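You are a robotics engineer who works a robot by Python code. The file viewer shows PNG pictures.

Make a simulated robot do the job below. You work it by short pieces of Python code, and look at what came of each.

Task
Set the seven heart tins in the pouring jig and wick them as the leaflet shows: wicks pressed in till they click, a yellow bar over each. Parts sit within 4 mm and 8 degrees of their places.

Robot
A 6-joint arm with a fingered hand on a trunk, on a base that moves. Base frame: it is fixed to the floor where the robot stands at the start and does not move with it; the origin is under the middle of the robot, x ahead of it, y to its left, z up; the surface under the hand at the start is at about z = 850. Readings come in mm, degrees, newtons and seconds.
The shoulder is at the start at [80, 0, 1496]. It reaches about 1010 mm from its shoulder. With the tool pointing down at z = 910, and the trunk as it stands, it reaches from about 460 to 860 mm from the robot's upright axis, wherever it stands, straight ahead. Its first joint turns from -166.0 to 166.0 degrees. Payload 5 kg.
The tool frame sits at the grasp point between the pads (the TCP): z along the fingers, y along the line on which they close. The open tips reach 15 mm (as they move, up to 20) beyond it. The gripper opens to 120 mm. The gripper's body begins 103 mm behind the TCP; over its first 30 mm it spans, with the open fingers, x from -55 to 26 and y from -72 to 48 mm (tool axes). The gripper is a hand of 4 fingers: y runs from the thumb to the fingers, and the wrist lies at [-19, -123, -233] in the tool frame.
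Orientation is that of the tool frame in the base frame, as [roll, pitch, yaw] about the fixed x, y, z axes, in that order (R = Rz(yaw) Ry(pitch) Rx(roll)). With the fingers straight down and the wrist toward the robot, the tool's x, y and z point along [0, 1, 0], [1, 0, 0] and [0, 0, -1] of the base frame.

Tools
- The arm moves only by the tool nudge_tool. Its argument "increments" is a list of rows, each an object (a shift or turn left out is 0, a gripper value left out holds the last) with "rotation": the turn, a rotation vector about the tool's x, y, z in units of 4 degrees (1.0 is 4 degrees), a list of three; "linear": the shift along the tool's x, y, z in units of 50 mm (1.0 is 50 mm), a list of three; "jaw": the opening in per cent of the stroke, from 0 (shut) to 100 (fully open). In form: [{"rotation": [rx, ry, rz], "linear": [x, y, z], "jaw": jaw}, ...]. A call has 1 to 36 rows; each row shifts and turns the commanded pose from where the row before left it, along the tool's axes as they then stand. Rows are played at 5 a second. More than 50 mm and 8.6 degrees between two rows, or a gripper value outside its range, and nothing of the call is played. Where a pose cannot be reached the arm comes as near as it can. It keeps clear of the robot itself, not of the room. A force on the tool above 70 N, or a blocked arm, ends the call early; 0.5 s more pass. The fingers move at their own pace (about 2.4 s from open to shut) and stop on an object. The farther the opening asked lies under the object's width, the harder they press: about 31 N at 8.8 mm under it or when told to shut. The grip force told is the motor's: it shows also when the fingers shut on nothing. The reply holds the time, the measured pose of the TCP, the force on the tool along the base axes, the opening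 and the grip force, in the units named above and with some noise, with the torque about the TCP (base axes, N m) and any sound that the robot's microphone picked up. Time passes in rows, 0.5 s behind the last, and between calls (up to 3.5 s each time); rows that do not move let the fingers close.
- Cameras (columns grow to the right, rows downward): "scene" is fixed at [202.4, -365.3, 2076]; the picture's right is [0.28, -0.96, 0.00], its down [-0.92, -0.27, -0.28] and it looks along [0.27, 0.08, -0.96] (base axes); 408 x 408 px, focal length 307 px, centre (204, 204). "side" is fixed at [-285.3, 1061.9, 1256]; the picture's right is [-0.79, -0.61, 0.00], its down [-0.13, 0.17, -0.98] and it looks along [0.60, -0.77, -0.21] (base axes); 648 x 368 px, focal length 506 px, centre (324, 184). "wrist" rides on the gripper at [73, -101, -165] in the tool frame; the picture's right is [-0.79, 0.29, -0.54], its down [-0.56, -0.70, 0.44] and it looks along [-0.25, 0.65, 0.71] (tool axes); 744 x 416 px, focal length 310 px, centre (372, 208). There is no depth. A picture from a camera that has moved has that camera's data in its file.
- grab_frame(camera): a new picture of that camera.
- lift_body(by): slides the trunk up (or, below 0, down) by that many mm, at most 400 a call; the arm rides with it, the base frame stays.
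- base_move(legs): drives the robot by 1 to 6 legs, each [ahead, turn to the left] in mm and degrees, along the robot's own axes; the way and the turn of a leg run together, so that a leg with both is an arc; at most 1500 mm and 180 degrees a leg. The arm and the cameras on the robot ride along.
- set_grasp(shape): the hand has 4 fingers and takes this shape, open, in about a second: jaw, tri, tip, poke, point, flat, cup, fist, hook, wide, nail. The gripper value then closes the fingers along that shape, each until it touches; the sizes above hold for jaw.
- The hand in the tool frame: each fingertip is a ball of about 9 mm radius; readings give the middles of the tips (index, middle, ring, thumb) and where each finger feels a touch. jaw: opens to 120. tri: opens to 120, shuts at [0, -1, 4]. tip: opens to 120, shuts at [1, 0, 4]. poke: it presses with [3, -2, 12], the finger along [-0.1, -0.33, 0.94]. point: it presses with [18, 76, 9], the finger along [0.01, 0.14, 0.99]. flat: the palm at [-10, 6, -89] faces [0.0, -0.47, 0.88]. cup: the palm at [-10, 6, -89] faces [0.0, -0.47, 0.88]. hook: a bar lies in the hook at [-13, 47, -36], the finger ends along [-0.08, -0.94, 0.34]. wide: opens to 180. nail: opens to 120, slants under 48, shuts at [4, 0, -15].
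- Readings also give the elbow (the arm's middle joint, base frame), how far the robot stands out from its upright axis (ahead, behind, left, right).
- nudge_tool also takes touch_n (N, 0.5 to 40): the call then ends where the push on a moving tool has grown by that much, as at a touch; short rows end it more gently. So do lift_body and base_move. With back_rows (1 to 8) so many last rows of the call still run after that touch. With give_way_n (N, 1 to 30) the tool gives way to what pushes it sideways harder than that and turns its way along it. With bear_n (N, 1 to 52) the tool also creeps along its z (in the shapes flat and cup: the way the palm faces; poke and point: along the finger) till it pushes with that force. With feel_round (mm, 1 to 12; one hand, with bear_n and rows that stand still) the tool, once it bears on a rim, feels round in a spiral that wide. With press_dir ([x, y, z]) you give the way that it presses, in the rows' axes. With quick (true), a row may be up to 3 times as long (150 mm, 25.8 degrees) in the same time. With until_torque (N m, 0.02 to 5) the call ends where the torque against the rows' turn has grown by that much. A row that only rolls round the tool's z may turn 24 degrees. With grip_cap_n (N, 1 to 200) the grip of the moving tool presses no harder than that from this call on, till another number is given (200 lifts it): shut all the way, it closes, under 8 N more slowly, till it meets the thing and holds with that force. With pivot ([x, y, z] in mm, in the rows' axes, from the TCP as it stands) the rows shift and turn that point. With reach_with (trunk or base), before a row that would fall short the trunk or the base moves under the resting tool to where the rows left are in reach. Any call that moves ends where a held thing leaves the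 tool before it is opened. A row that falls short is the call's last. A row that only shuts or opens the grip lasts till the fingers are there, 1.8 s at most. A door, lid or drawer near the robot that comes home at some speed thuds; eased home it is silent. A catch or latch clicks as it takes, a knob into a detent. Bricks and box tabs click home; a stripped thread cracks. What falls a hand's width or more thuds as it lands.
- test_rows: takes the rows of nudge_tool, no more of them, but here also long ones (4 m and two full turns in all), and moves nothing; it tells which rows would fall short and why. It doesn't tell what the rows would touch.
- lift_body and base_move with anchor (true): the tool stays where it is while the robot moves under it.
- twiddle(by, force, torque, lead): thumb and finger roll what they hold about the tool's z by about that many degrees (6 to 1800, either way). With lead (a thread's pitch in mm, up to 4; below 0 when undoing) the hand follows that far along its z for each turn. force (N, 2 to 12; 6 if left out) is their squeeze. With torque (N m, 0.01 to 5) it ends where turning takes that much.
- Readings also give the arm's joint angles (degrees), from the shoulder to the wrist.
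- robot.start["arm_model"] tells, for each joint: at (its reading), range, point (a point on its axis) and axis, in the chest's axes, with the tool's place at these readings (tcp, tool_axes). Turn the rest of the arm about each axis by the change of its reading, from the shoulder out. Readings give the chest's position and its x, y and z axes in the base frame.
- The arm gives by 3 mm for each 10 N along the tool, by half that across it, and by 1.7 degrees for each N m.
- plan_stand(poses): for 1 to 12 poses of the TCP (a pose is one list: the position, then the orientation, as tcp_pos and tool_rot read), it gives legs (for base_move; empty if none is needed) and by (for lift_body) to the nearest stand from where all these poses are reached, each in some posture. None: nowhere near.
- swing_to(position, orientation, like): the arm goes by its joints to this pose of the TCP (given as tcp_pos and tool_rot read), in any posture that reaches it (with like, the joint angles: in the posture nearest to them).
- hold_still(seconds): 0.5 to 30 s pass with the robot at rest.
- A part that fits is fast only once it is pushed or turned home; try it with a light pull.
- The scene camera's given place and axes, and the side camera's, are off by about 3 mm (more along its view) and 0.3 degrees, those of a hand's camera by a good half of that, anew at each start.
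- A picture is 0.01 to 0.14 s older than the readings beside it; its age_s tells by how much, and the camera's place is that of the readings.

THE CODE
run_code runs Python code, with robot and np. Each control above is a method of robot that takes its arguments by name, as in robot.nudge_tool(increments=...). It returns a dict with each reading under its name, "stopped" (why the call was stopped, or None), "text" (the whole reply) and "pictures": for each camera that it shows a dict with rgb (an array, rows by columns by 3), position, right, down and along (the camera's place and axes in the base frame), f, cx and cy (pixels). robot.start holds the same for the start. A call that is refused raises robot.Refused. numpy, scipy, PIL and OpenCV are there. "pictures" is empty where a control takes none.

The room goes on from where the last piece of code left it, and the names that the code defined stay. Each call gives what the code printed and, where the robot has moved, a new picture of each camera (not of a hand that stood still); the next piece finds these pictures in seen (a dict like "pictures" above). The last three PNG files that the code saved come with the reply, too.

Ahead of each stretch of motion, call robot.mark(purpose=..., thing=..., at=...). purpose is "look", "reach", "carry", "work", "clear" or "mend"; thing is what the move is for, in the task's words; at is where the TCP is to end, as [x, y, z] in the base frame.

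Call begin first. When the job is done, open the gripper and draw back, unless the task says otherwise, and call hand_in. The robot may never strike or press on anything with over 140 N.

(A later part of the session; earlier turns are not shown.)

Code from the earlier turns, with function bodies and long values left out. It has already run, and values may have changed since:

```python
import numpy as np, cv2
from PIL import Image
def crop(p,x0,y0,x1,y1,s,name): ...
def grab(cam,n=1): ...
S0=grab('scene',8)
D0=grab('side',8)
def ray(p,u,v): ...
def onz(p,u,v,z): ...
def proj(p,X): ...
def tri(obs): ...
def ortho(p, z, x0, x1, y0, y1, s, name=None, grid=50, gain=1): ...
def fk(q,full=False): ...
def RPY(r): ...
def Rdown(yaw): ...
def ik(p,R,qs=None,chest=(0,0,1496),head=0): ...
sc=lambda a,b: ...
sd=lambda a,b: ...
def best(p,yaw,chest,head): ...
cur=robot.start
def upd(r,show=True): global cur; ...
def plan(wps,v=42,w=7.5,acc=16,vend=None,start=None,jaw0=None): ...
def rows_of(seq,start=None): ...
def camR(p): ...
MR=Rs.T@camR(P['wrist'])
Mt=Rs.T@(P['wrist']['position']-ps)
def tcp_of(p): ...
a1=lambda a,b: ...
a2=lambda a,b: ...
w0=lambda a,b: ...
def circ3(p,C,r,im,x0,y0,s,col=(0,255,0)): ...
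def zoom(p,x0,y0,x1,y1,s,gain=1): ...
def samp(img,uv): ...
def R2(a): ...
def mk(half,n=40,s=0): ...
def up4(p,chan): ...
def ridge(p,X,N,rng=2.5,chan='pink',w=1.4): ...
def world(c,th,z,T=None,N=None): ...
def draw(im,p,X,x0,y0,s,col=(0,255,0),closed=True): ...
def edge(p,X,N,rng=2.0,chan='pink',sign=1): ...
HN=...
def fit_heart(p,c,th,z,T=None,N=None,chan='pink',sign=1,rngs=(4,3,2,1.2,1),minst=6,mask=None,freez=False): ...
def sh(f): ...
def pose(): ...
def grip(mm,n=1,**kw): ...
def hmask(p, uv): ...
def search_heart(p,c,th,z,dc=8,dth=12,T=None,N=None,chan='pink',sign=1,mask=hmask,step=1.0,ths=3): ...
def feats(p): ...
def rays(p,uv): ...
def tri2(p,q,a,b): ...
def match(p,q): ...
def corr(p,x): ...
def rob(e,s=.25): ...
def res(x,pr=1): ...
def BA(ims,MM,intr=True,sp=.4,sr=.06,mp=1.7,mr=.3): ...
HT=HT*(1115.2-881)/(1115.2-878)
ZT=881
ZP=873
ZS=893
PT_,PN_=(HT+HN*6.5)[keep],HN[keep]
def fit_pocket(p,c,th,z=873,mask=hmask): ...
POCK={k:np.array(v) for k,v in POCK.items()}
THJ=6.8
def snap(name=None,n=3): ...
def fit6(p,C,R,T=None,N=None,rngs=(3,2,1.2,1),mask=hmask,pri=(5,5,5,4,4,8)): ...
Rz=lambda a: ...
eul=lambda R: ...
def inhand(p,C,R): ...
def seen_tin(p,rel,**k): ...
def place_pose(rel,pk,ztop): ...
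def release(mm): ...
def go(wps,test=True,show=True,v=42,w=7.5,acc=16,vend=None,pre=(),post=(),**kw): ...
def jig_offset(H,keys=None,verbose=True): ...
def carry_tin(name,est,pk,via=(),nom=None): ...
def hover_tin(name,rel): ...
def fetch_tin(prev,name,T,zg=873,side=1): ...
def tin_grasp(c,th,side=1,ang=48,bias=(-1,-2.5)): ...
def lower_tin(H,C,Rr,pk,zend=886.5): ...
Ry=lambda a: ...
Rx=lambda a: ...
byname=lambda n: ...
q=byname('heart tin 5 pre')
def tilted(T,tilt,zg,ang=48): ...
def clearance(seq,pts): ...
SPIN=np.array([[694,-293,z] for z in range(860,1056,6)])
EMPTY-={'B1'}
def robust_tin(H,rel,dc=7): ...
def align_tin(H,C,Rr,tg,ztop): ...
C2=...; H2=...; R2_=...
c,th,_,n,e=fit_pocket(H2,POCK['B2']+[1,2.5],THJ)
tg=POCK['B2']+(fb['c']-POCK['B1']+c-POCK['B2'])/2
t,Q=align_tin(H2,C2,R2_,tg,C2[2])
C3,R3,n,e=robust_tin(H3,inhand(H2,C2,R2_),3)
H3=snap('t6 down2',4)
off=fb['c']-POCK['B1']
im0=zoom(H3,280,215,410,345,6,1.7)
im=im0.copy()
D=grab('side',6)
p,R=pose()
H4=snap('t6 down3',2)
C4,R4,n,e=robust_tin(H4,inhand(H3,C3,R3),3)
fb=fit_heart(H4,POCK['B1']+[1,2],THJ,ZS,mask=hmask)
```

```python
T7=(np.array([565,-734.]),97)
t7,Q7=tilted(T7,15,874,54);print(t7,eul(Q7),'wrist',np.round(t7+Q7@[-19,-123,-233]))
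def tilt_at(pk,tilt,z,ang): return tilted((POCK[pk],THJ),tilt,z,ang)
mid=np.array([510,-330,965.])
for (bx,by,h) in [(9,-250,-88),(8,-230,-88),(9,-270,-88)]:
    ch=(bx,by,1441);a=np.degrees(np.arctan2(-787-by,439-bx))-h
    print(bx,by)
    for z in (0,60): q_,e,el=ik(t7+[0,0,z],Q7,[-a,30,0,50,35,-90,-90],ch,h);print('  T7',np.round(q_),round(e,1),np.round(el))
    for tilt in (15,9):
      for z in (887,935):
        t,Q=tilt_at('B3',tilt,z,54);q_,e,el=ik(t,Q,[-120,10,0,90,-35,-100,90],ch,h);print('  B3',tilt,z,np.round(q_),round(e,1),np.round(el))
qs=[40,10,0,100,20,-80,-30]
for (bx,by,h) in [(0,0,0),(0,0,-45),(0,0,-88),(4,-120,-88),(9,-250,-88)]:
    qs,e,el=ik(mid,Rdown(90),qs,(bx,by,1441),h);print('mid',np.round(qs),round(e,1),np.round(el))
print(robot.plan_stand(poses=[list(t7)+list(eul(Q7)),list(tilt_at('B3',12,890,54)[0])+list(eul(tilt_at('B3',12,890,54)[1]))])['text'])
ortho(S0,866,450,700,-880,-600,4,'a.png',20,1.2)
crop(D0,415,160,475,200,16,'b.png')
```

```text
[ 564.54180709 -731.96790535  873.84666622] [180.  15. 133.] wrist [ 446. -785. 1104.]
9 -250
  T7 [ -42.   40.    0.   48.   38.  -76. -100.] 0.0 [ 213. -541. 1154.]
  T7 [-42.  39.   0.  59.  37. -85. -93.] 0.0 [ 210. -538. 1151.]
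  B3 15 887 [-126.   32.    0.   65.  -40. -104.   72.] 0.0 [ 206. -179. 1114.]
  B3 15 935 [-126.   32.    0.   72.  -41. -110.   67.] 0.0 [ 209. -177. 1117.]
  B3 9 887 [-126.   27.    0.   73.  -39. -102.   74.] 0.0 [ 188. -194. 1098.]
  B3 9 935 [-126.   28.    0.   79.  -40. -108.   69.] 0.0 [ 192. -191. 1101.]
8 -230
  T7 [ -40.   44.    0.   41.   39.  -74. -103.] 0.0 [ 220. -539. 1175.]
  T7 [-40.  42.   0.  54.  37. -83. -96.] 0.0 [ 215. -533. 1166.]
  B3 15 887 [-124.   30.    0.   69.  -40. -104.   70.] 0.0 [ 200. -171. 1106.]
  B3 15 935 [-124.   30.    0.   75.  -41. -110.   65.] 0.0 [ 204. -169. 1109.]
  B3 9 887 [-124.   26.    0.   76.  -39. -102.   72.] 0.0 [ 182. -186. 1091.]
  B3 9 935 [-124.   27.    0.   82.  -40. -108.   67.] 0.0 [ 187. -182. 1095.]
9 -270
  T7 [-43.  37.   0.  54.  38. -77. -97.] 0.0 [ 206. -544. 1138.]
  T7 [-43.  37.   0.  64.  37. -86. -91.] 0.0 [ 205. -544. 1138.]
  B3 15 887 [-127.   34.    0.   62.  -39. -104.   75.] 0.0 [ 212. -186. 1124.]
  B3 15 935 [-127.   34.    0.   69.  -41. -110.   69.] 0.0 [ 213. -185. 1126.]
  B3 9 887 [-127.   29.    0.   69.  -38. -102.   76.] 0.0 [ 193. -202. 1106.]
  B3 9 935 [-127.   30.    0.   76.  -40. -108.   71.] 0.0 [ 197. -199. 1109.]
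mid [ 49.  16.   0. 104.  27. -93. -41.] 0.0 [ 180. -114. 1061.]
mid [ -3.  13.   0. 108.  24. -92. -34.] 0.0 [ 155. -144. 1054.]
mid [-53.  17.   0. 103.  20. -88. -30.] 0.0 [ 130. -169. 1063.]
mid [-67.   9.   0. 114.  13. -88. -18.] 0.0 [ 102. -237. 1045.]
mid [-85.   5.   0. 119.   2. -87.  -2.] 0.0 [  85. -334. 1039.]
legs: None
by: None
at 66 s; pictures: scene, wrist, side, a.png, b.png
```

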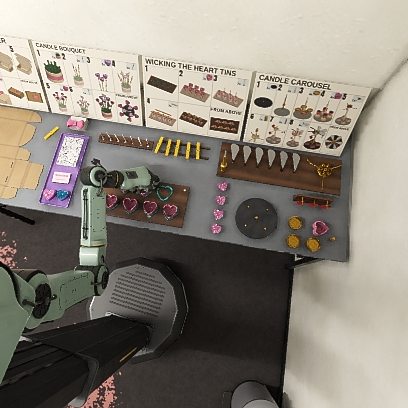

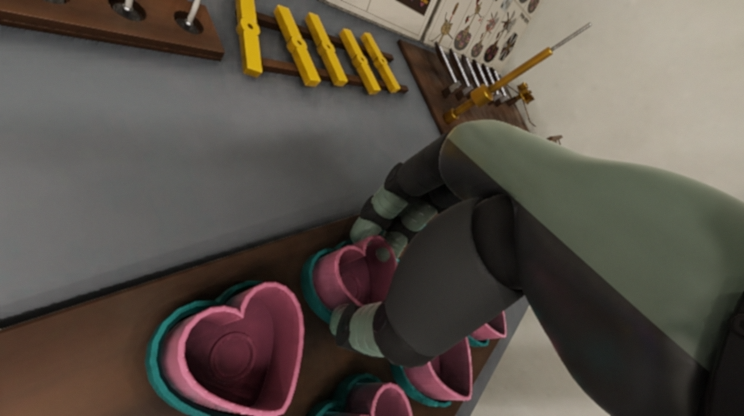

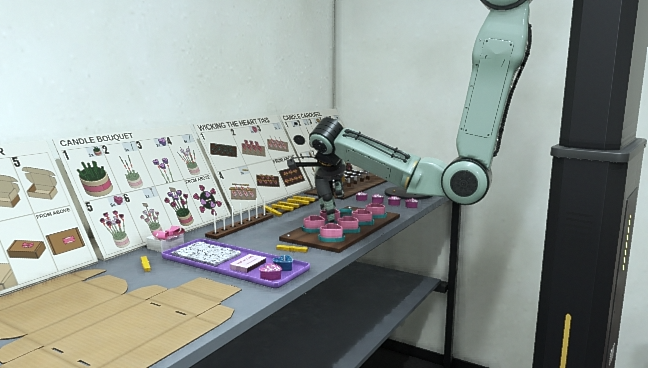

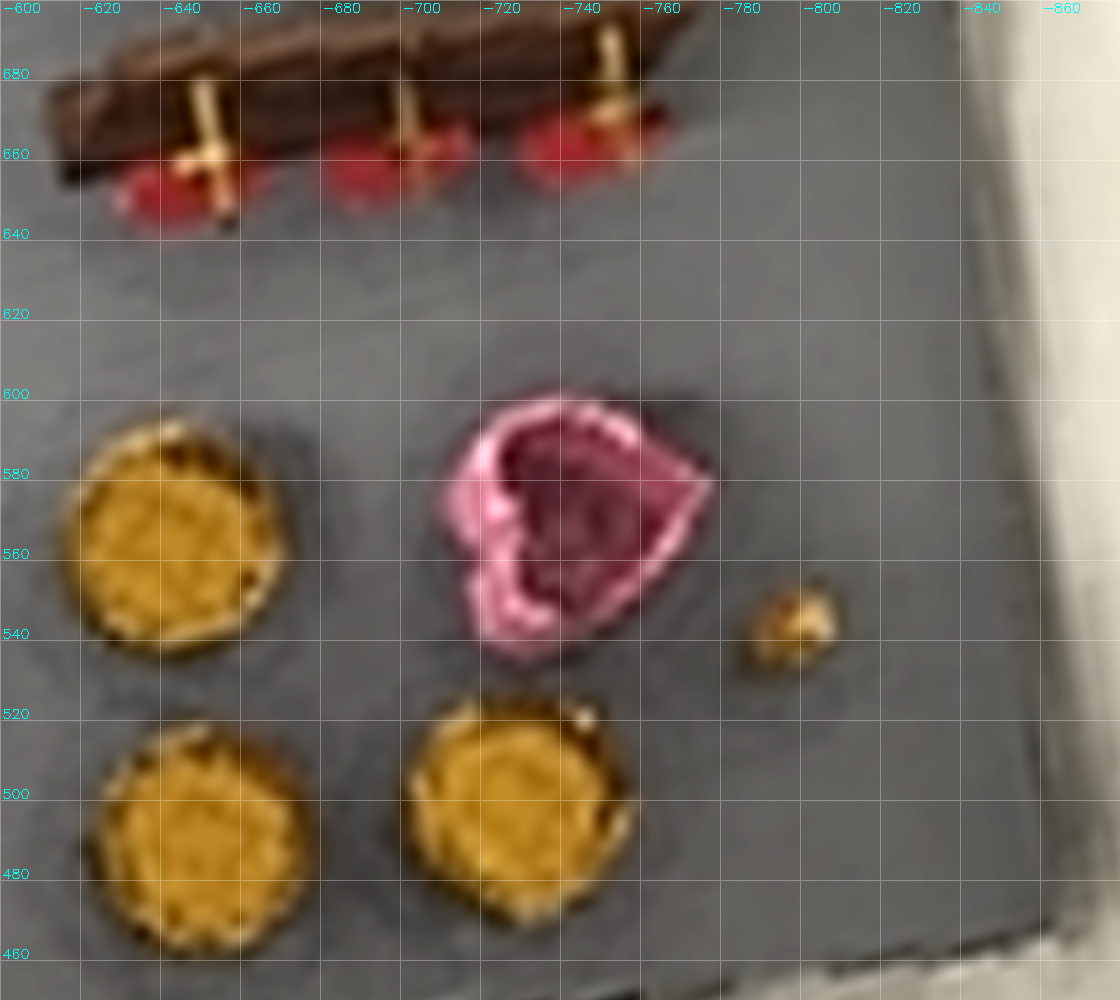

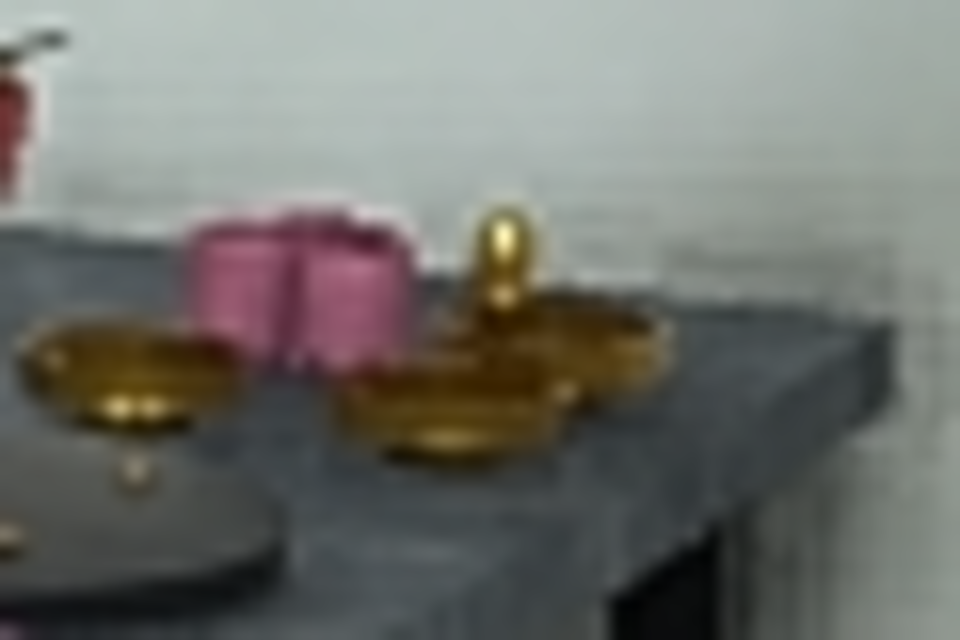

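```python
pp=lambda t,Q:[float(v) for v in t]+[float(v) for v in eul(Q)]
print(robot.plan_stand(poses=[pp(t7,Q7)])['text'])
print(robot.plan_stand(poses=[pp(*tilt_at('B3',12,890,54))])['text'])
print(robot.plan_stand(poses=[pp(t7,Rdown(90))])['text'])
print(robot.plan_stand(poses=[pp(t7,Rdown(60)),pp(*tilt_at('B3',12,890,54))])['text'])
# the same relative poses, tested from the present stand
def as_from(t,Q,bx,by,h):
    return Rz(-h)@(np.array(t)-[bx,by,0]),Rz(-h)@Q
for nme,(t,Q) in dict(T7=(t7,Q7),B3=tilt_at('B3',12,890,54)).items():
    print(nme,robot.plan_stand(poses=[pp(*as_from(t,Q,9,-250,-88))])['text'])
```

```text
legs: [[0.0, -63.4], [335.4, 0.0], [0.0, 63.4]]
by: -100.0
legs: []
by: 0.0
legs: [[0.0, -63.4], [335.4, 0.0], [0.0, 63.4]]
by: 0.0
legs: [[0.0, -53.1], [375.0, 0.0], [0.0, 53.1]]
by: 100.0
T7 legs: [[0.0, 45.0], [106.1, 0.0], [0.0, -45.0]]
by: -100.0
B3 legs: [[-75.0, 0.0]]
by: -100.0
at 66 s; pictures: scene, wrist, side
```

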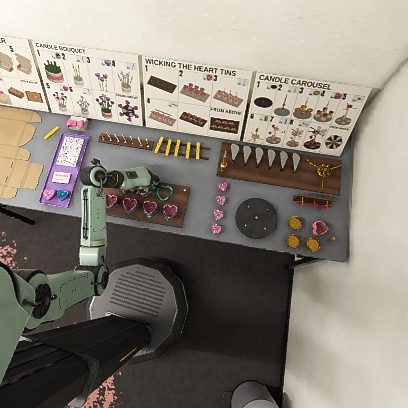

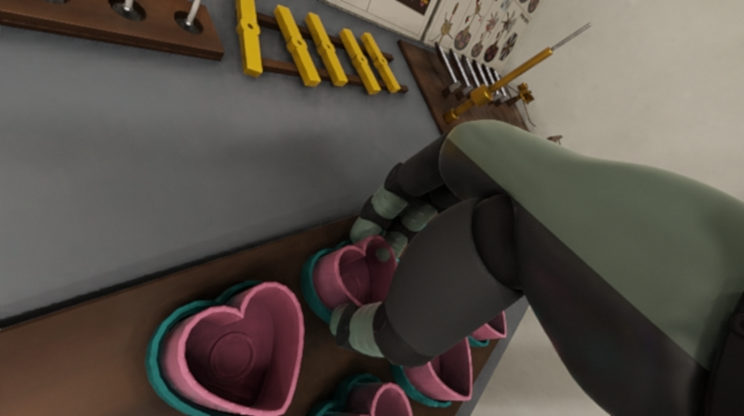

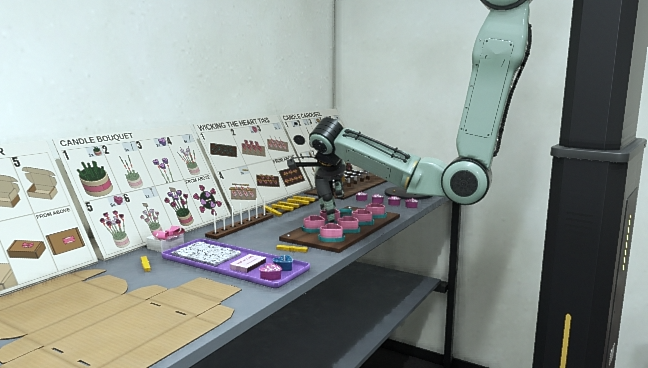

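```python
p,R=pose()
def chain(poses):
    rows=[];p,R=pose()
    for q,Q in poses:
        rows+=rows_of([(q,Q,None)],(p,R));p,R=q,Q
    return rows
for st in [(9,-250,-88),(9,-290,-88)]:
    m=as_from(mid,Rdown(90),*st);a=as_from(t7+[0,0,60],Q7,*st);b=as_from(t7,Q7,*st);t,Q=tilt_at('B3',12,935,54);c_=as_from(t,Q,*st);d=as_from(t-[0,0,48],Q,*st)
    rows=chain([(p+[0,0,60],R),(np.array([500,200,960.]),Rdown(110)),(np.array([300,450,960.]),Rdown(150)),m,a,b,a,m,c_,d])
    print(st,robot.test_rows(increments=rows)['text'])
```

```text
(9, -250, -88) would fall short: row 9, 10 (row 9: the arm would meet the robot's body; short by 48.0 mm and 10.0 degrees; no clear posture reaches the last pose from here; it does with the base -100.0 mm ahead and 0.0 to the left; it does with the tool turned by [-10.0, 11.0, -3.0] degrees about the base axes; with reach_with the robot looks for a place from which the rows are in reach)
fingertips at the last pose, as now bent (base frame): [[-130.0, 550.0, 883.0], [-116.0, 534.0, 888.0], [-137.0, 509.0, 972.0], [-168.0, 503.0, 887.0]]
(9, -290, -88) would fall short: row 9, 10 (row 9: the arm would meet the robot's body; short by 82.0 mm and 16.0 degrees; no clear posture reaches the last pose from here; it does with the base -100.0 mm ahead and 0.0 to the left; it does with the tool turned by [-10.0, 11.0, -3.0] degrees about the base axes; with reach_with the robot looks for a place from which the rows are in reach)
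fingertips at the last pose, as now bent (base frame): [[-170.0, 552.0, 883.0], [-156.0, 535.0, 888.0], [-177.0, 510.0, 972.0], [-208.0, 504.0, 887.0]]
at 66 s; pictures: scene, wrist, side
```

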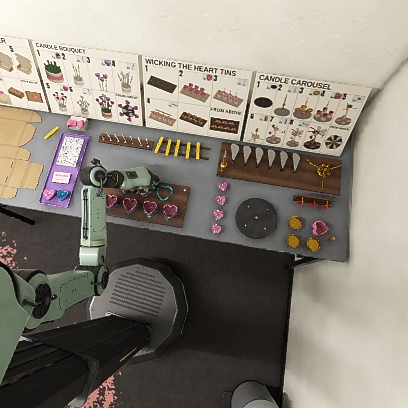

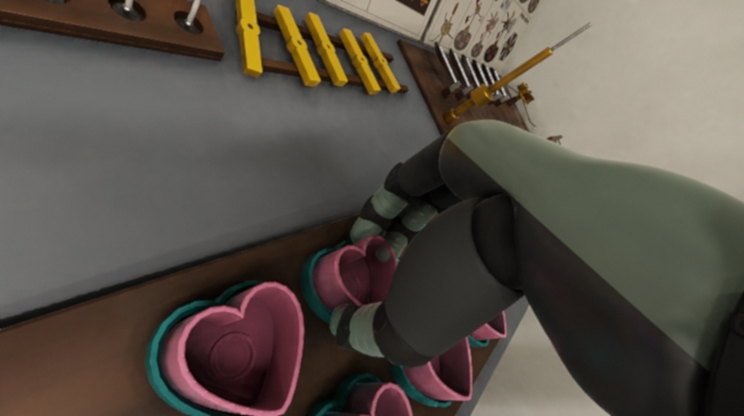

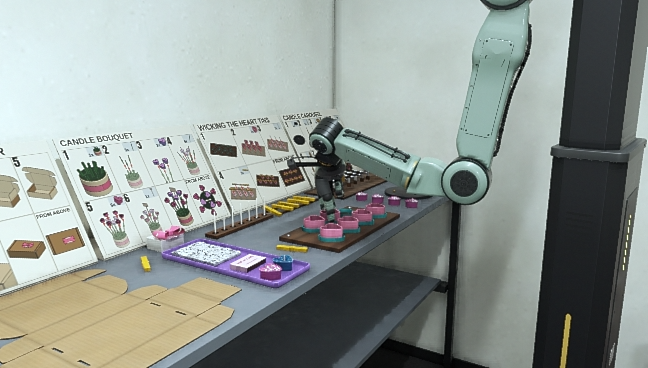

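```python
p,R=pose()
wps=[(p+[0,0,60],R,28,60),(mid,Rdown(90),0,60)]
print(clearance(plan(wps),SPIN))
robot.mark(purpose='clear',thing='heart tin 6',at=(p+[0,0,40]).tolist())
release(60);EMPTY-={'B2'}
robot.mark(purpose='reach',thing='heart tin 7',at=t7.tolist())
go(wps)
M0=snap('mid0')
r=upd(robot.base_move(legs=[[0,-88],[255,0]],anchor=True));print(r['text'])
M1=snap('mid1')
```

```text
(np.float64(113.2), 9, 2)
t 70.0 p [510.8, -329.8, 963.8] rot [180.0, 0.0, 90.2] F [0.2, 0.2, 0.0] open 60.4 g 0.2 stop None
   | joints allow a turn about the tool's z of: [120.0, -50.0]
   rows 12 err [ 1.  -0.6 -0.9]
t 87.9 p [511.1, -328.9, 963.0] rot [-179.8, 0.0, 90.4] F [-0.1, -0.1, 0.2] open 60.4 g 0.0 stop None
clock: 87.9
tcp_pos: [511.1, -328.9, 963.0]
tool_rot: [-179.8, 0.0, 90.4]
wrist_force: [-0.1, -0.1, 0.2]
ft_torque: [-0.01, 0.02, -0.04]
opening: 60.4
grasp_force: 0.0
shape: tri
fingertips: [[11.1, 39.3, 4.4], [-11.4, 38.9, 4.3], [-32.8, -7.7, -66.2], [0.6, -40.3, 4.4]]
joint angles: [-85.1, 4.5, 0.0, 119.6, 1.5, -87.4, -2.1]
elbow: [84.8, -340.0, 1037.0]
trunk travel left (down, up): [-720.0, 120.0]
robot x, y, heading: [8.5, -256.2, -87.4]
stands out: [296.0, 296.0, 576.0, 338.0]
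chest position: [12.4, -255.2, 1440.0]
chest axes: [[0.0477, -0.9989, 0.0002], [0.9989, 0.0477, -0.0001], [0.0001, 0.0002, 1.0]]
at 88 s; pictures: scene, wrist, side
```

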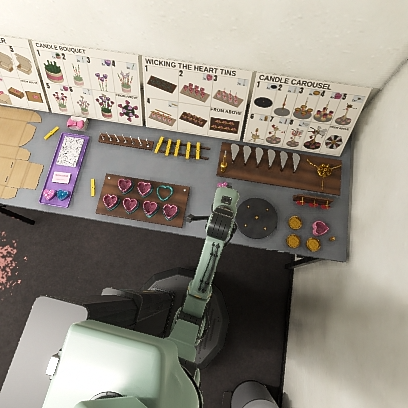

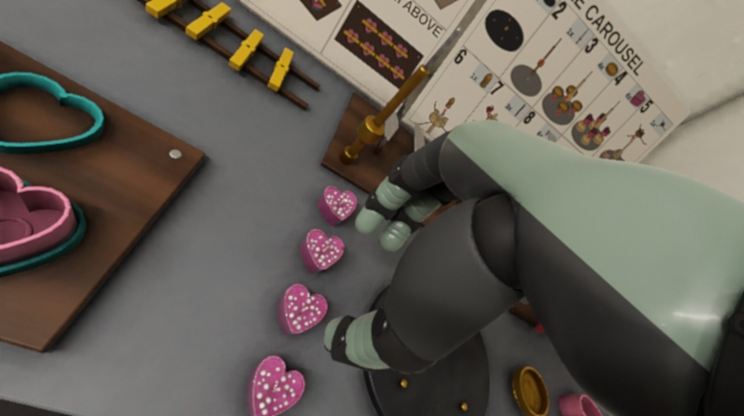

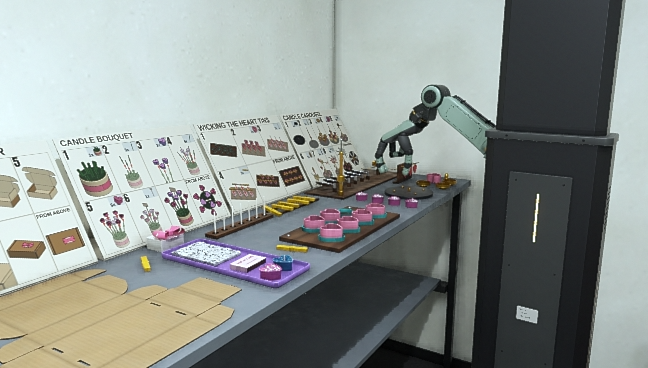

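```python
def fakecam(t,Q):
    R=Q@MR;return dict(position=t+Q@Mt,right=R[:,0],down=R[:,1],along=R[:,2],f=309.9,cx=372,cy=208)
def visible(q,X):
    uv=proj(q,X);return hmask(q,uv)&(uv[:,0]>3)&(uv[:,0]<741)&(uv[:,1]>3)&(uv[:,1]<413)&((X-q['position'])@q['along']>30)
FIN=np.array([[539,-787,z] for z in (855,866,880)],float);X7=world(T7[0],97,ZT)[0]
for yaw,tilt in ((133,15),(115,8),(100,3)):
  Q=Rdown(yaw)@Ry(-tilt)
  for dy in (150,100,50,0):
    print(yaw,dy,[ (dx,int(visible(q:=fakecam(t7+[dx,dy,65],Q),X7).sum()),int(visible(q,FIN).sum())) for dx in (-60,-30,0,20)])
```

```text
133 150 [(-60, 13, 0), (-30, 0, 0), (0, 0, 0), (20, 0, 0)]
133 100 [(-60, 36, 0), (-30, 25, 0), (0, 32, 0), (20, 19, 0)]
133 50 [(-60, 21, 3), (-30, 37, 0), (0, 58, 0), (20, 80, 0)]
133 0 [(-60, 80, 1), (-30, 80, 3), (0, 80, 3), (20, 80, 3)]
115 150 [(-60, 57, 0), (-30, 40, 0), (0, 11, 0), (20, 0, 0)]
115 100 [(-60, 0, 0), (-30, 28, 0), (0, 26, 0), (20, 29, 0)]
115 50 [(-60, 28, 0), (-30, 28, 3), (0, 42, 0), (20, 58, 0)]
115 0 [(-60, 80, 0), (-30, 80, 1), (0, 80, 3), (20, 80, 3)]
100 150 [(-60, 35, 3), (-30, 59, 0), (0, 46, 0), (20, 24, 0)]
100 100 [(-60, 0, 3), (-30, 0, 3), (0, 34, 0), (20, 26, 0)]
100 50 [(-60, 36, 0), (-30, 31, 0), (0, 22, 3), (20, 38, 0)]
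100 0 [(-60, 80, 0), (-30, 80, 0), (0, 80, 1), (20, 80, 3)]
at 88 s; pictures: none, as the robot has not moved
```

```python
crop(D0,390,150,430,190,24,'a.png');crop(S0,286,188,342,216,20,'b.png');crop(M1,490,270,620,416,6,'c.png')
```

```text
at 88 s; pictures: a.png, b.png, c.png
```

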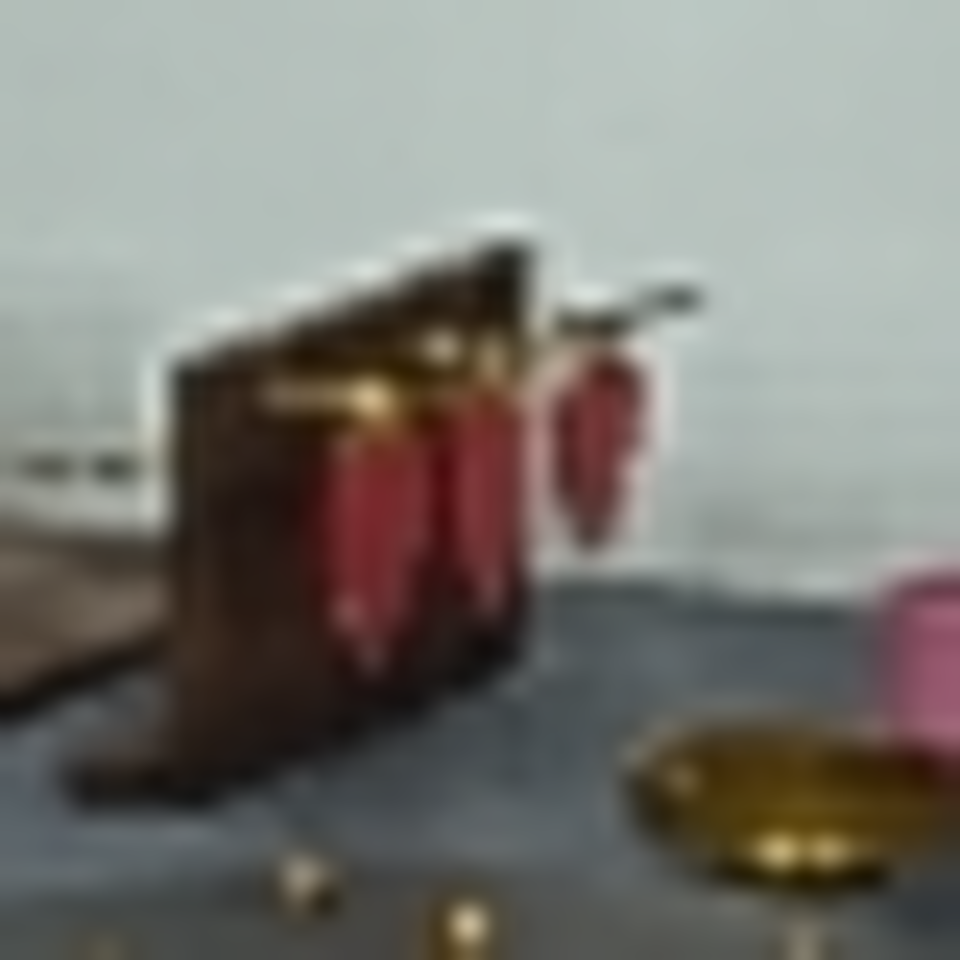

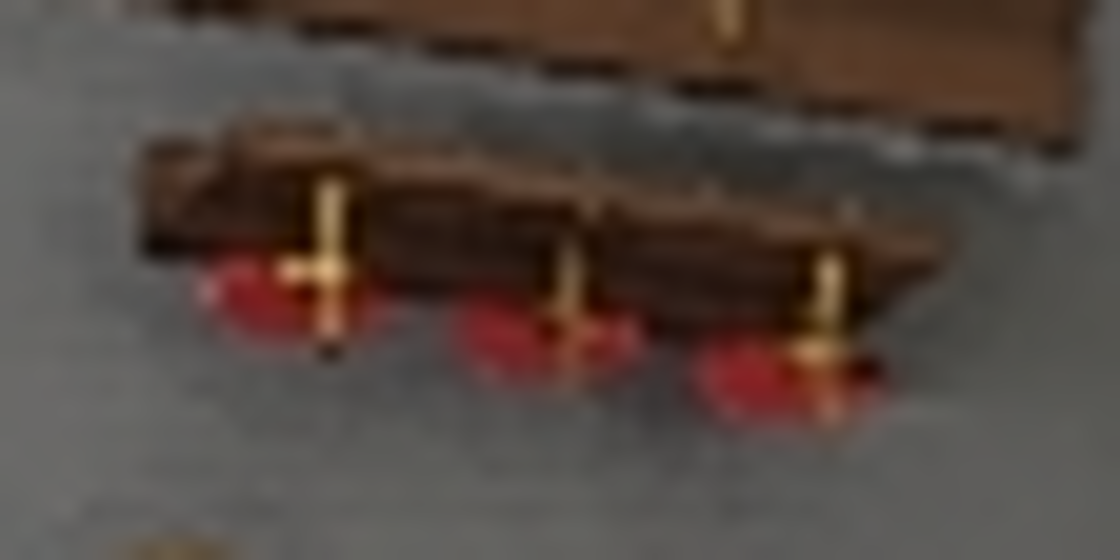

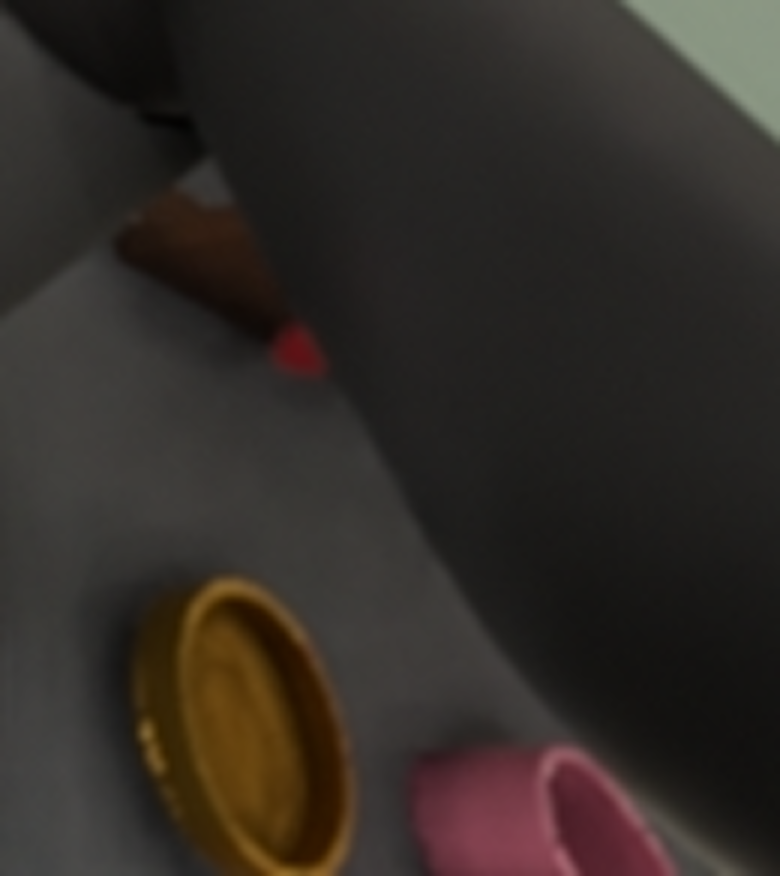

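```python
s2=lambda a,b:(S0,286+a/20,188+b/20);d2=lambda a,b:(D0,390+a/24,150+b/24)
for nme,o in dict(peg3end=[s2(828,425),d2(700,298)],ring3=[s2(825,352),d2(595,312)],ring1=[s2(330,270),d2(372,398)],topR=[s2(955,240),d2(525,238)],topL=[s2(232,140),d2(180,368)]).items():
    print(nme,*tri(o))
OFF7=np.array([-3,11,0])
PEG=np.array([onz(S0,286+a/20,188+b/20,914)+OFF7 for a,b in ((330,358),(570,390),(828,425))]);print(PEG)
print('T7 in M1',search_heart(M1,T7[0],97,ZT,8,10,mask=lambda p,uv:hmask(p,uv)&(uv[:,1]<413)))
for P_ in PEG: print(np.round(Q7.T@(P_-t7)))
# hand profile seen from the side at tin 1 (tool y,z)
q=byname('t1 pre');t,Q=q['tcp']
def side_to_tool(a,b,xt):
    d=ray(D0,200+a/7,110+b/7);o=np.array(D0['position'])+[-7.5,8.5,0];L=Q.T@(o-t);dl=Q.T@d;return np.round(L+dl*(xt-L[0])/dl[0])
for nme,(a,b,xt) in dict(tipc=(322,815,11),pipout=(240,690,11),dipout=(272,790,11),knuckle=(315,535,11),ringpip=(355,670,-33),ringlow=(380,692,-33),thumbtip=(550,812,0),thumbip=(590,760,0),thumbmcp=(603,650,0)).items(): print(nme,side_to_tool(a,b,xt))
```

```text
peg3end [ 635.82069054 -741.21035967  919.03647685] [array([0.08, 0.39]), array([-0.42, -0.1 ])]
ring3 [ 652.86843965 -739.05424298  914.95945415] [array([0.03, 0.15]), array([-0.18, -0.04])]
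ring1 [ 641.82753036 -642.3352266   915.27378124] [array([0.04, 0.21]), array([-0.24, -0.06])]
topR [ 677.98526841 -757.60807045  922.93989204] [array([0.11, 0.56]), array([-0.57, -0.14])]
topL [ 661.42035095 -616.72797457  921.33769031] [array([ 0.  , -0.03]), array([-0.,  0.])]
[[ 622.3130476  -634.84193012  914.        ]
 [ 629.08402695 -681.39039087  914.        ]
 [ 636.21935569 -731.29555145  914.        ]]
code17:8: RuntimeWarning: Mean of empty slice.
  s=np.clip(sign*(samp(U,proj(p,X[None]+off[:,None]+Nn[None])*4)-samp(U,proj(p,X[None]+off[:,None]-Nn[None])*4)),-20,40).mean(1)
numpy/_core/_methods.py:136: RuntimeWarning: invalid value encountered in divide
  ret = um.true_divide(
T7 in M1 (np.float32(nan), array([ 557., -742.]), np.float64(87.0))
[ 20. 108. -47.]
[-17.  82. -37.]
[-57.  53. -26.]
tipc [11. 41.  5.]
pipout [ 11.  70. -42.]
dipout [11. 60. -4.]
knuckle [  11.   39. -102.]
ringpip [-33.  38. -40.]
ringlow [-33.  29. -31.]
thumbtip [  0. -44.   4.]
thumbip [  0. -60. -16.]
thumbmcp [  0. -66. -59.]
at 88 s; pictures: none, as the robot has not moved
```

```python
wps=[(np.array([535,-690,962.]),Q7,45),(t7+[-7,-1,50],Q7,0)]
print(clearance(plan(wps,vend=8),PEG))
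go(wps,vend=8)
B=snap('t7 above');s,c,th=search_heart(B,T7[0],97,ZT,8,12);f=fit_heart(B,c,th,ZT,mask=hmask,rngs=(2,1.5,1));print(s,sh(f),B['tcp'][0])
crop(B,0,0,744,416,2,'a.png');ortho(B,866,480,680,-830,-620,4,'b.png',20,1.3)
S=grab('scene',4);crop(S,270,180,360,270,10,'c.png')
```

```text
(np.float64(26.5), 12, 3)
t 91.1 p [557.7, -732.3, 925.5] rot [-180.0, 15.1, 133.0] F [-0.3, 0.4, 0.0] open 60.4 g 0.0 stop None
   | joints allow a turn about the tool's z of: [210.0, -50.0]
   rows 14 err [0.8 0.3 2.3]
39.7982 c [ 561.95 -733.34] th 101.23 z 881.0 n 76 rms 0.21 [ 558.30694101 -732.67980214  926.13343003]
at 91 s; pictures: scene, wrist, side, a.png, b.png, c.png
```

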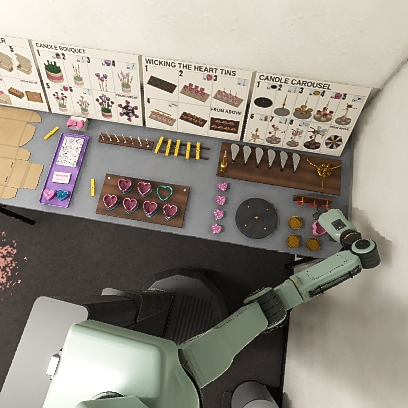

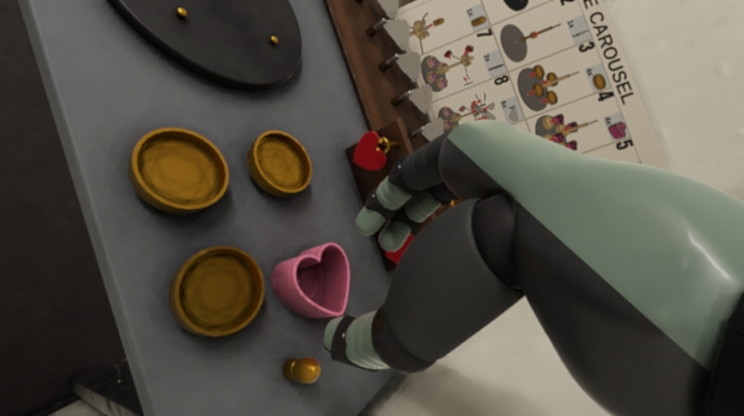

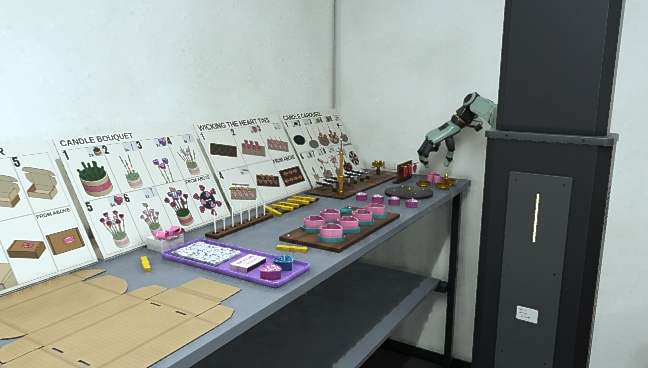

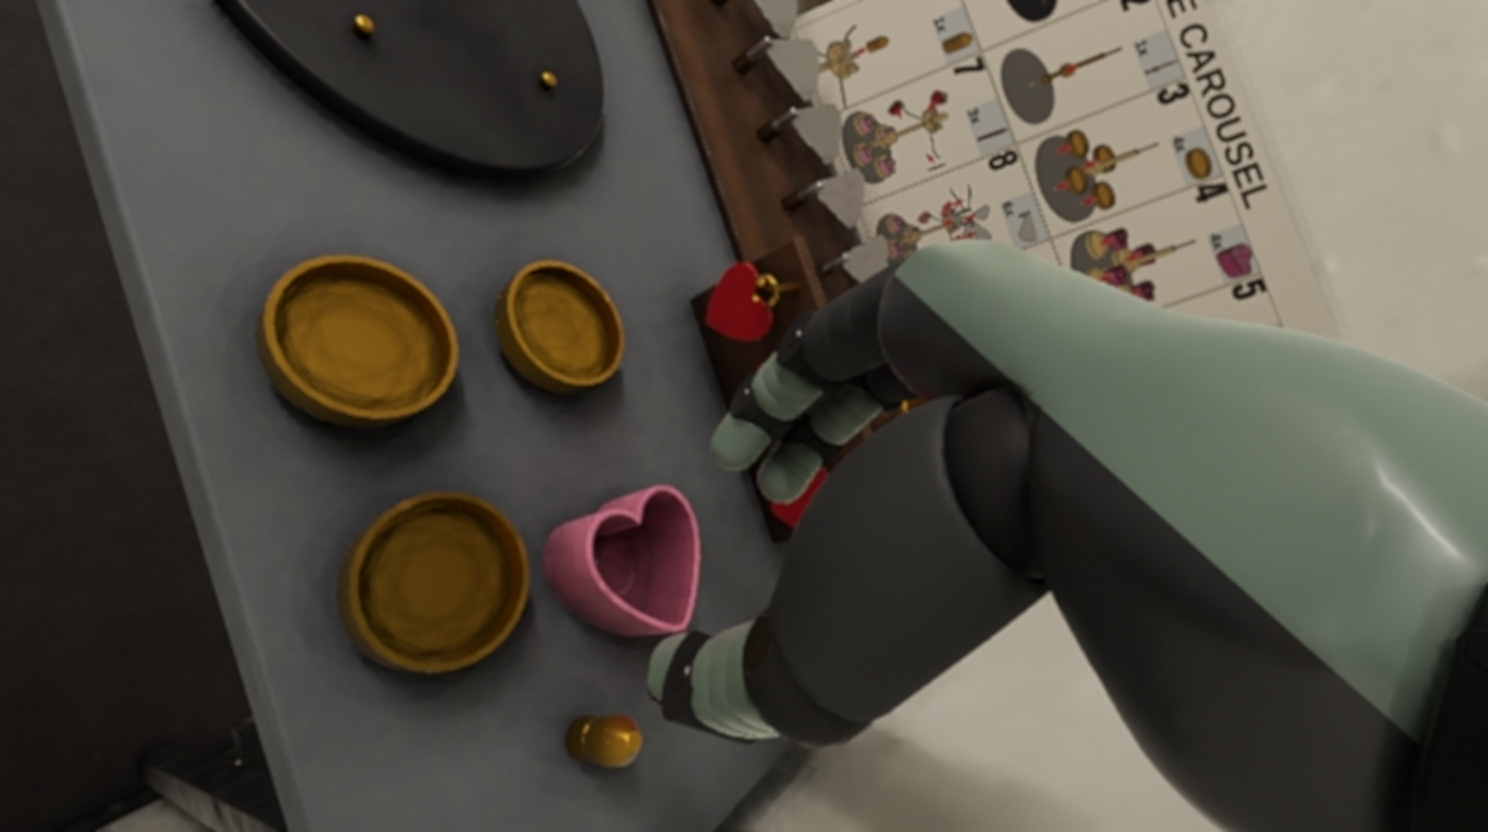

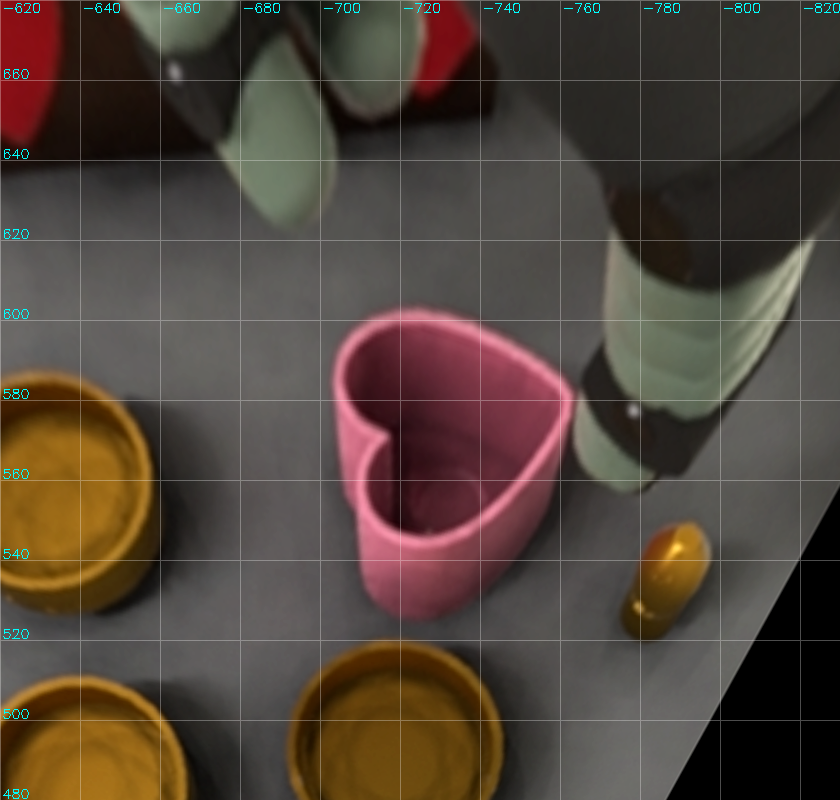

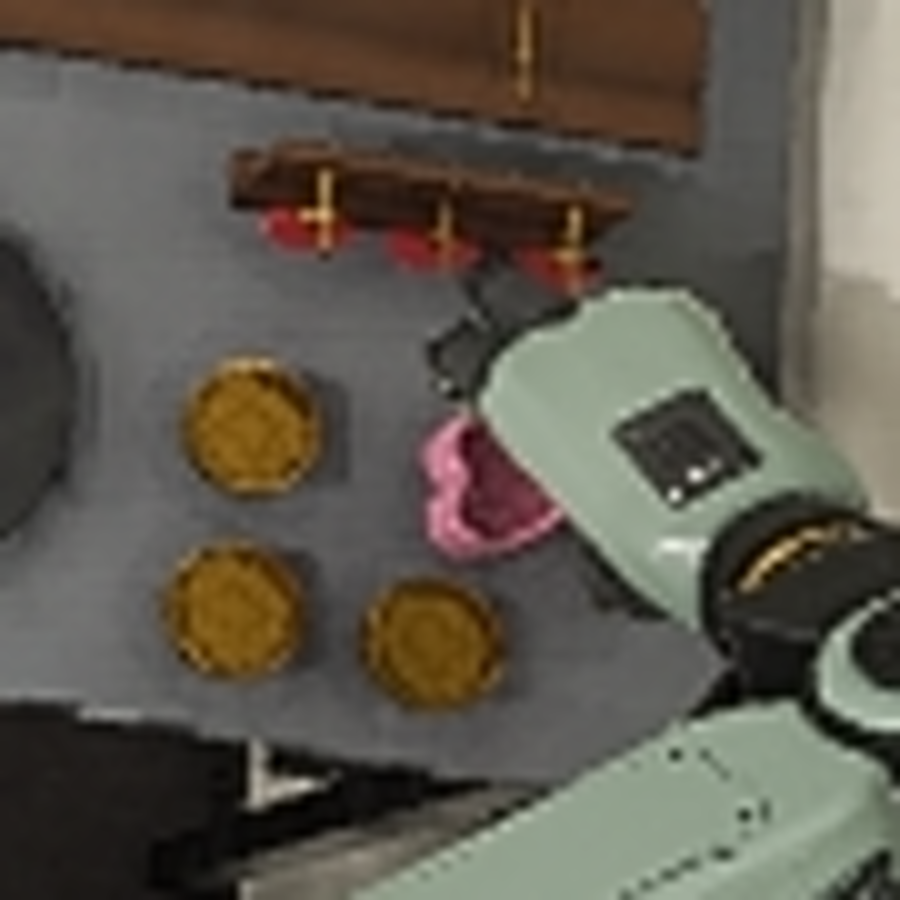

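```python
T7=(f['c'].copy(),f['th'])
t7,Q7=tilted(T7,15,873.5,56);t7=t7+Q7@[0,2,0];print(t7,eul(Q7))
go([(t7+[0,0,22],Q7,14),(t7,Q7,0)],v=18,acc=10,vend=5)
B=snap('t7 pre');f=fit_heart(B,*T7,ZT,mask=hmask);rel7=inhand(B,np.r_[f['c'],ZT],Rz(f['th']));print(sh(f),rel7[0])
crop(B,200,150,500,416,4,'a.png')
```

```text
[ 562.71706355 -729.83417791  873.34666622] [180.   15.  135.2]
t 92.6 p [562.9, -730.5, 872.3] rot [179.9, 15.1, 135.1] F [0.4, -0.2, -0.5] open 60.4 g 0.0 stop None
   | joints allow a turn about the tool's z of: [200.0, -20.0]
   rows 6 err [ 1.4  0.4 -1.2]
c [ 562.08 -731.95] th 101.26 z 881.0 n 53 rms 0.20 [-2.58585924 -3.24355731 -8.47592427]
at 93 s; pictures: scene, wrist, side, a.png
```

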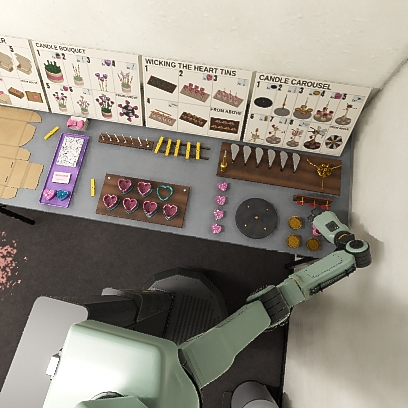

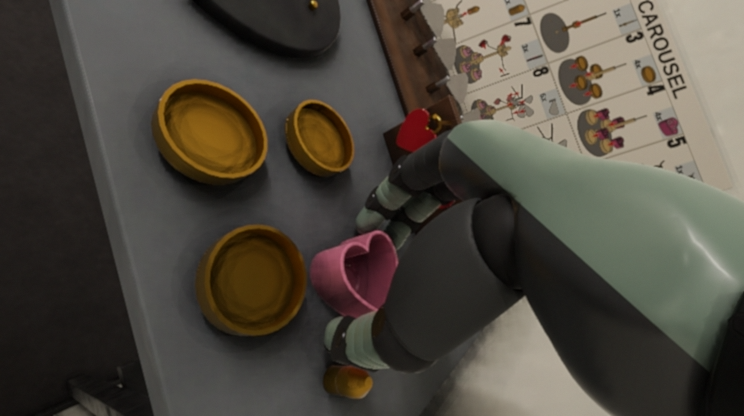

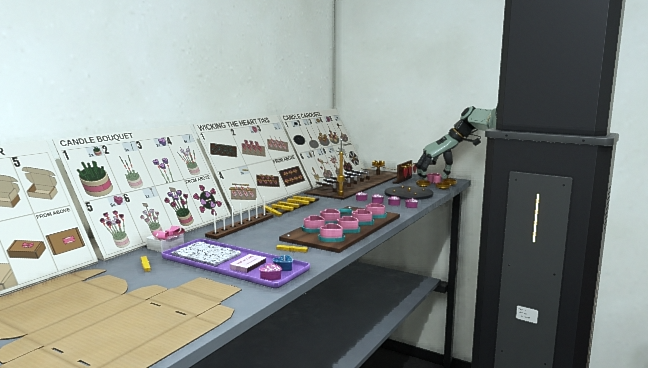

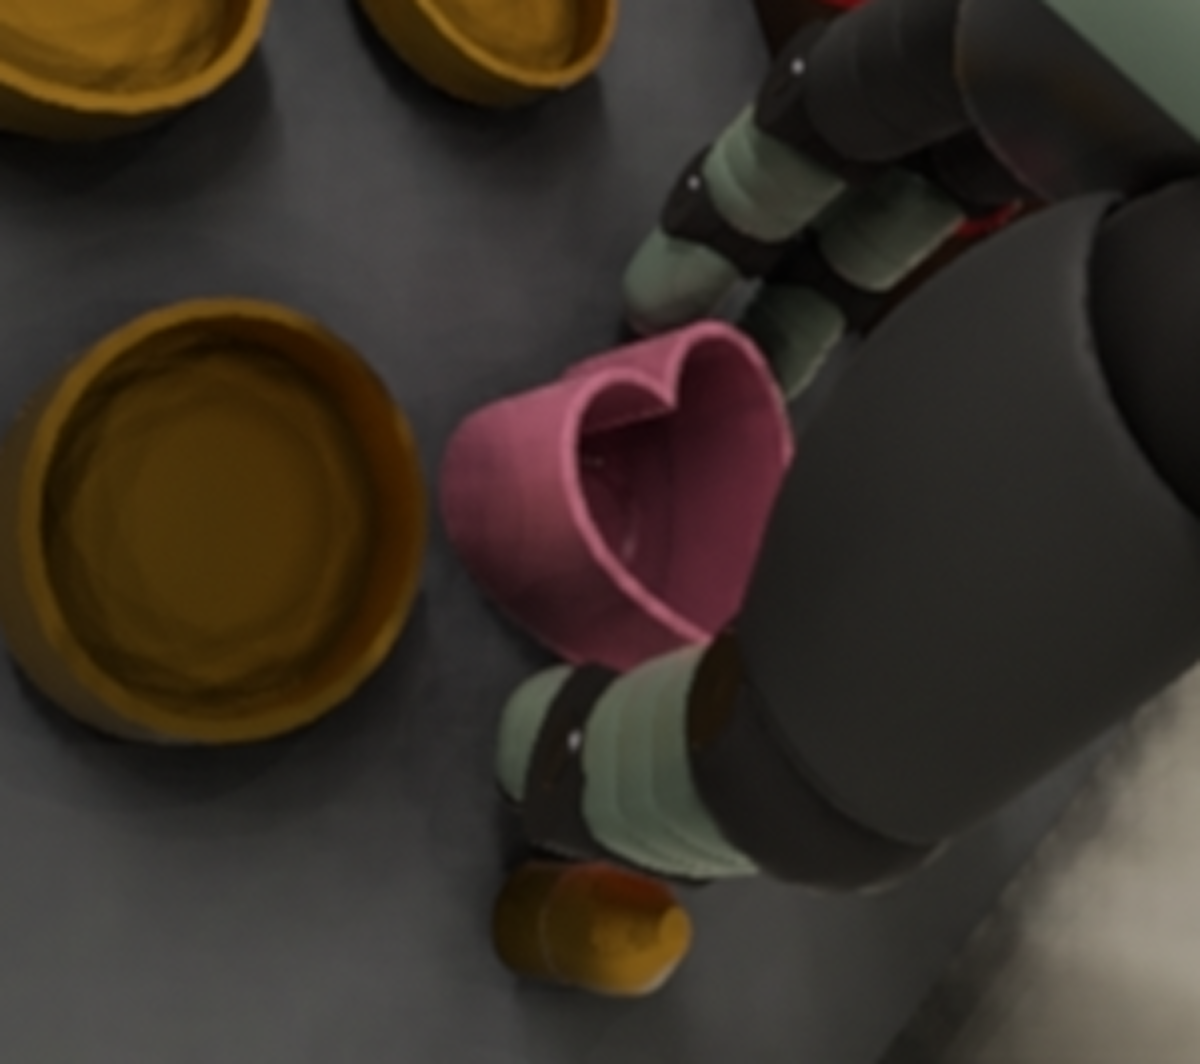

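```python
grip(0,2,grip_cap_n=20);print(cur['fingertips'])
G=snap('t7 grip',1);C,Rr,n,e=robust_tin(G,rel7);rel=inhand(G,C,Rr);print(C,eul(Rr),n,e,rel[0])
tB,QB=place_pose(rel,'B3',916);print(tB,eul(QB))
p,R=pose()
robot.mark(purpose='carry',thing='heart tin 7',at=(tB-[0,0,22]).tolist())
wps=[(p+[-6,0,88],R,30),(tB+[10,-255,36],QB,0)]
print(clearance(plan(wps),np.r_[PEG+[-3,1,0],SPIN]))
go(wps)
H=snap('t7 mid',2);C,Rr,n,e=robust_tin(H,rel);print(C,eul(Rr),n,e,inhand(H,C,Rr)[0],cur['fingertips'],cur['joint angles'])
```

```text
t 94.3 p [562.9, -730.6, 872.4] rot [-180.0, 15.1, 135.2] F [0.2, 0.3, 0.3] open 43.4 g 19.8 stop None
   | mean force: [0.02, -0.29, 0.21]
   | touch: [[9.4, 24.2, 4.9], [-9.2, 23.0, 4.3], -, [0.2, -24.2, 3.3]]
   | joints allow a turn about the tool's z of: [200.0, -20.0]
[[11.3, 30.2, 4.4], [-12.5, 28.8, 3.7], [-33.1, -6.8, -73.1], [-0.3, -32.1, 2.9]]
[ 559.32081775 -733.88975746  882.23346665] [ -0.1   0.6 101.6] 47 0.09843773996189545 [-2.21427448 -6.42550852 -9.68478627]
[531.56882999 -93.61617733 906.09689824] [179.7  14.5  40.2]
(np.float64(11.1), 0, 2)
t 98.1 p [541.3, -350.2, 940.8] rot [179.6, 14.6, 40.0] F [0.3, -1.1, 0.1] open 42.6 g 20.1 stop None
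   | touch: [[8.8, 24.1, 5.4], [-9.0, 23.0, 4.2], -, [-0.3, -24.7, 3.0]]
   | joints allow a turn about the tool's z of: [30.0, -130.0]
   rows 17 err [-3.  -1.9 -1.7]
[ 534.08766541 -344.90456992  950.84999352] [0.4 1.2 6.8] 48 0.10158198577961147 [ -2.49863863  -7.11546786 -10.23311156] [[11.3, 30.2, 4.4], [-12.5, 28.8, 3.7], [-32.4, -5.3, -77.6], [-0.3, -32.1, 2.9]] [-99.9, 17.8, 0.0, 96.6, -40.4, -102.9, 44.2]
at 98 s; pictures: scene, wrist, side
```

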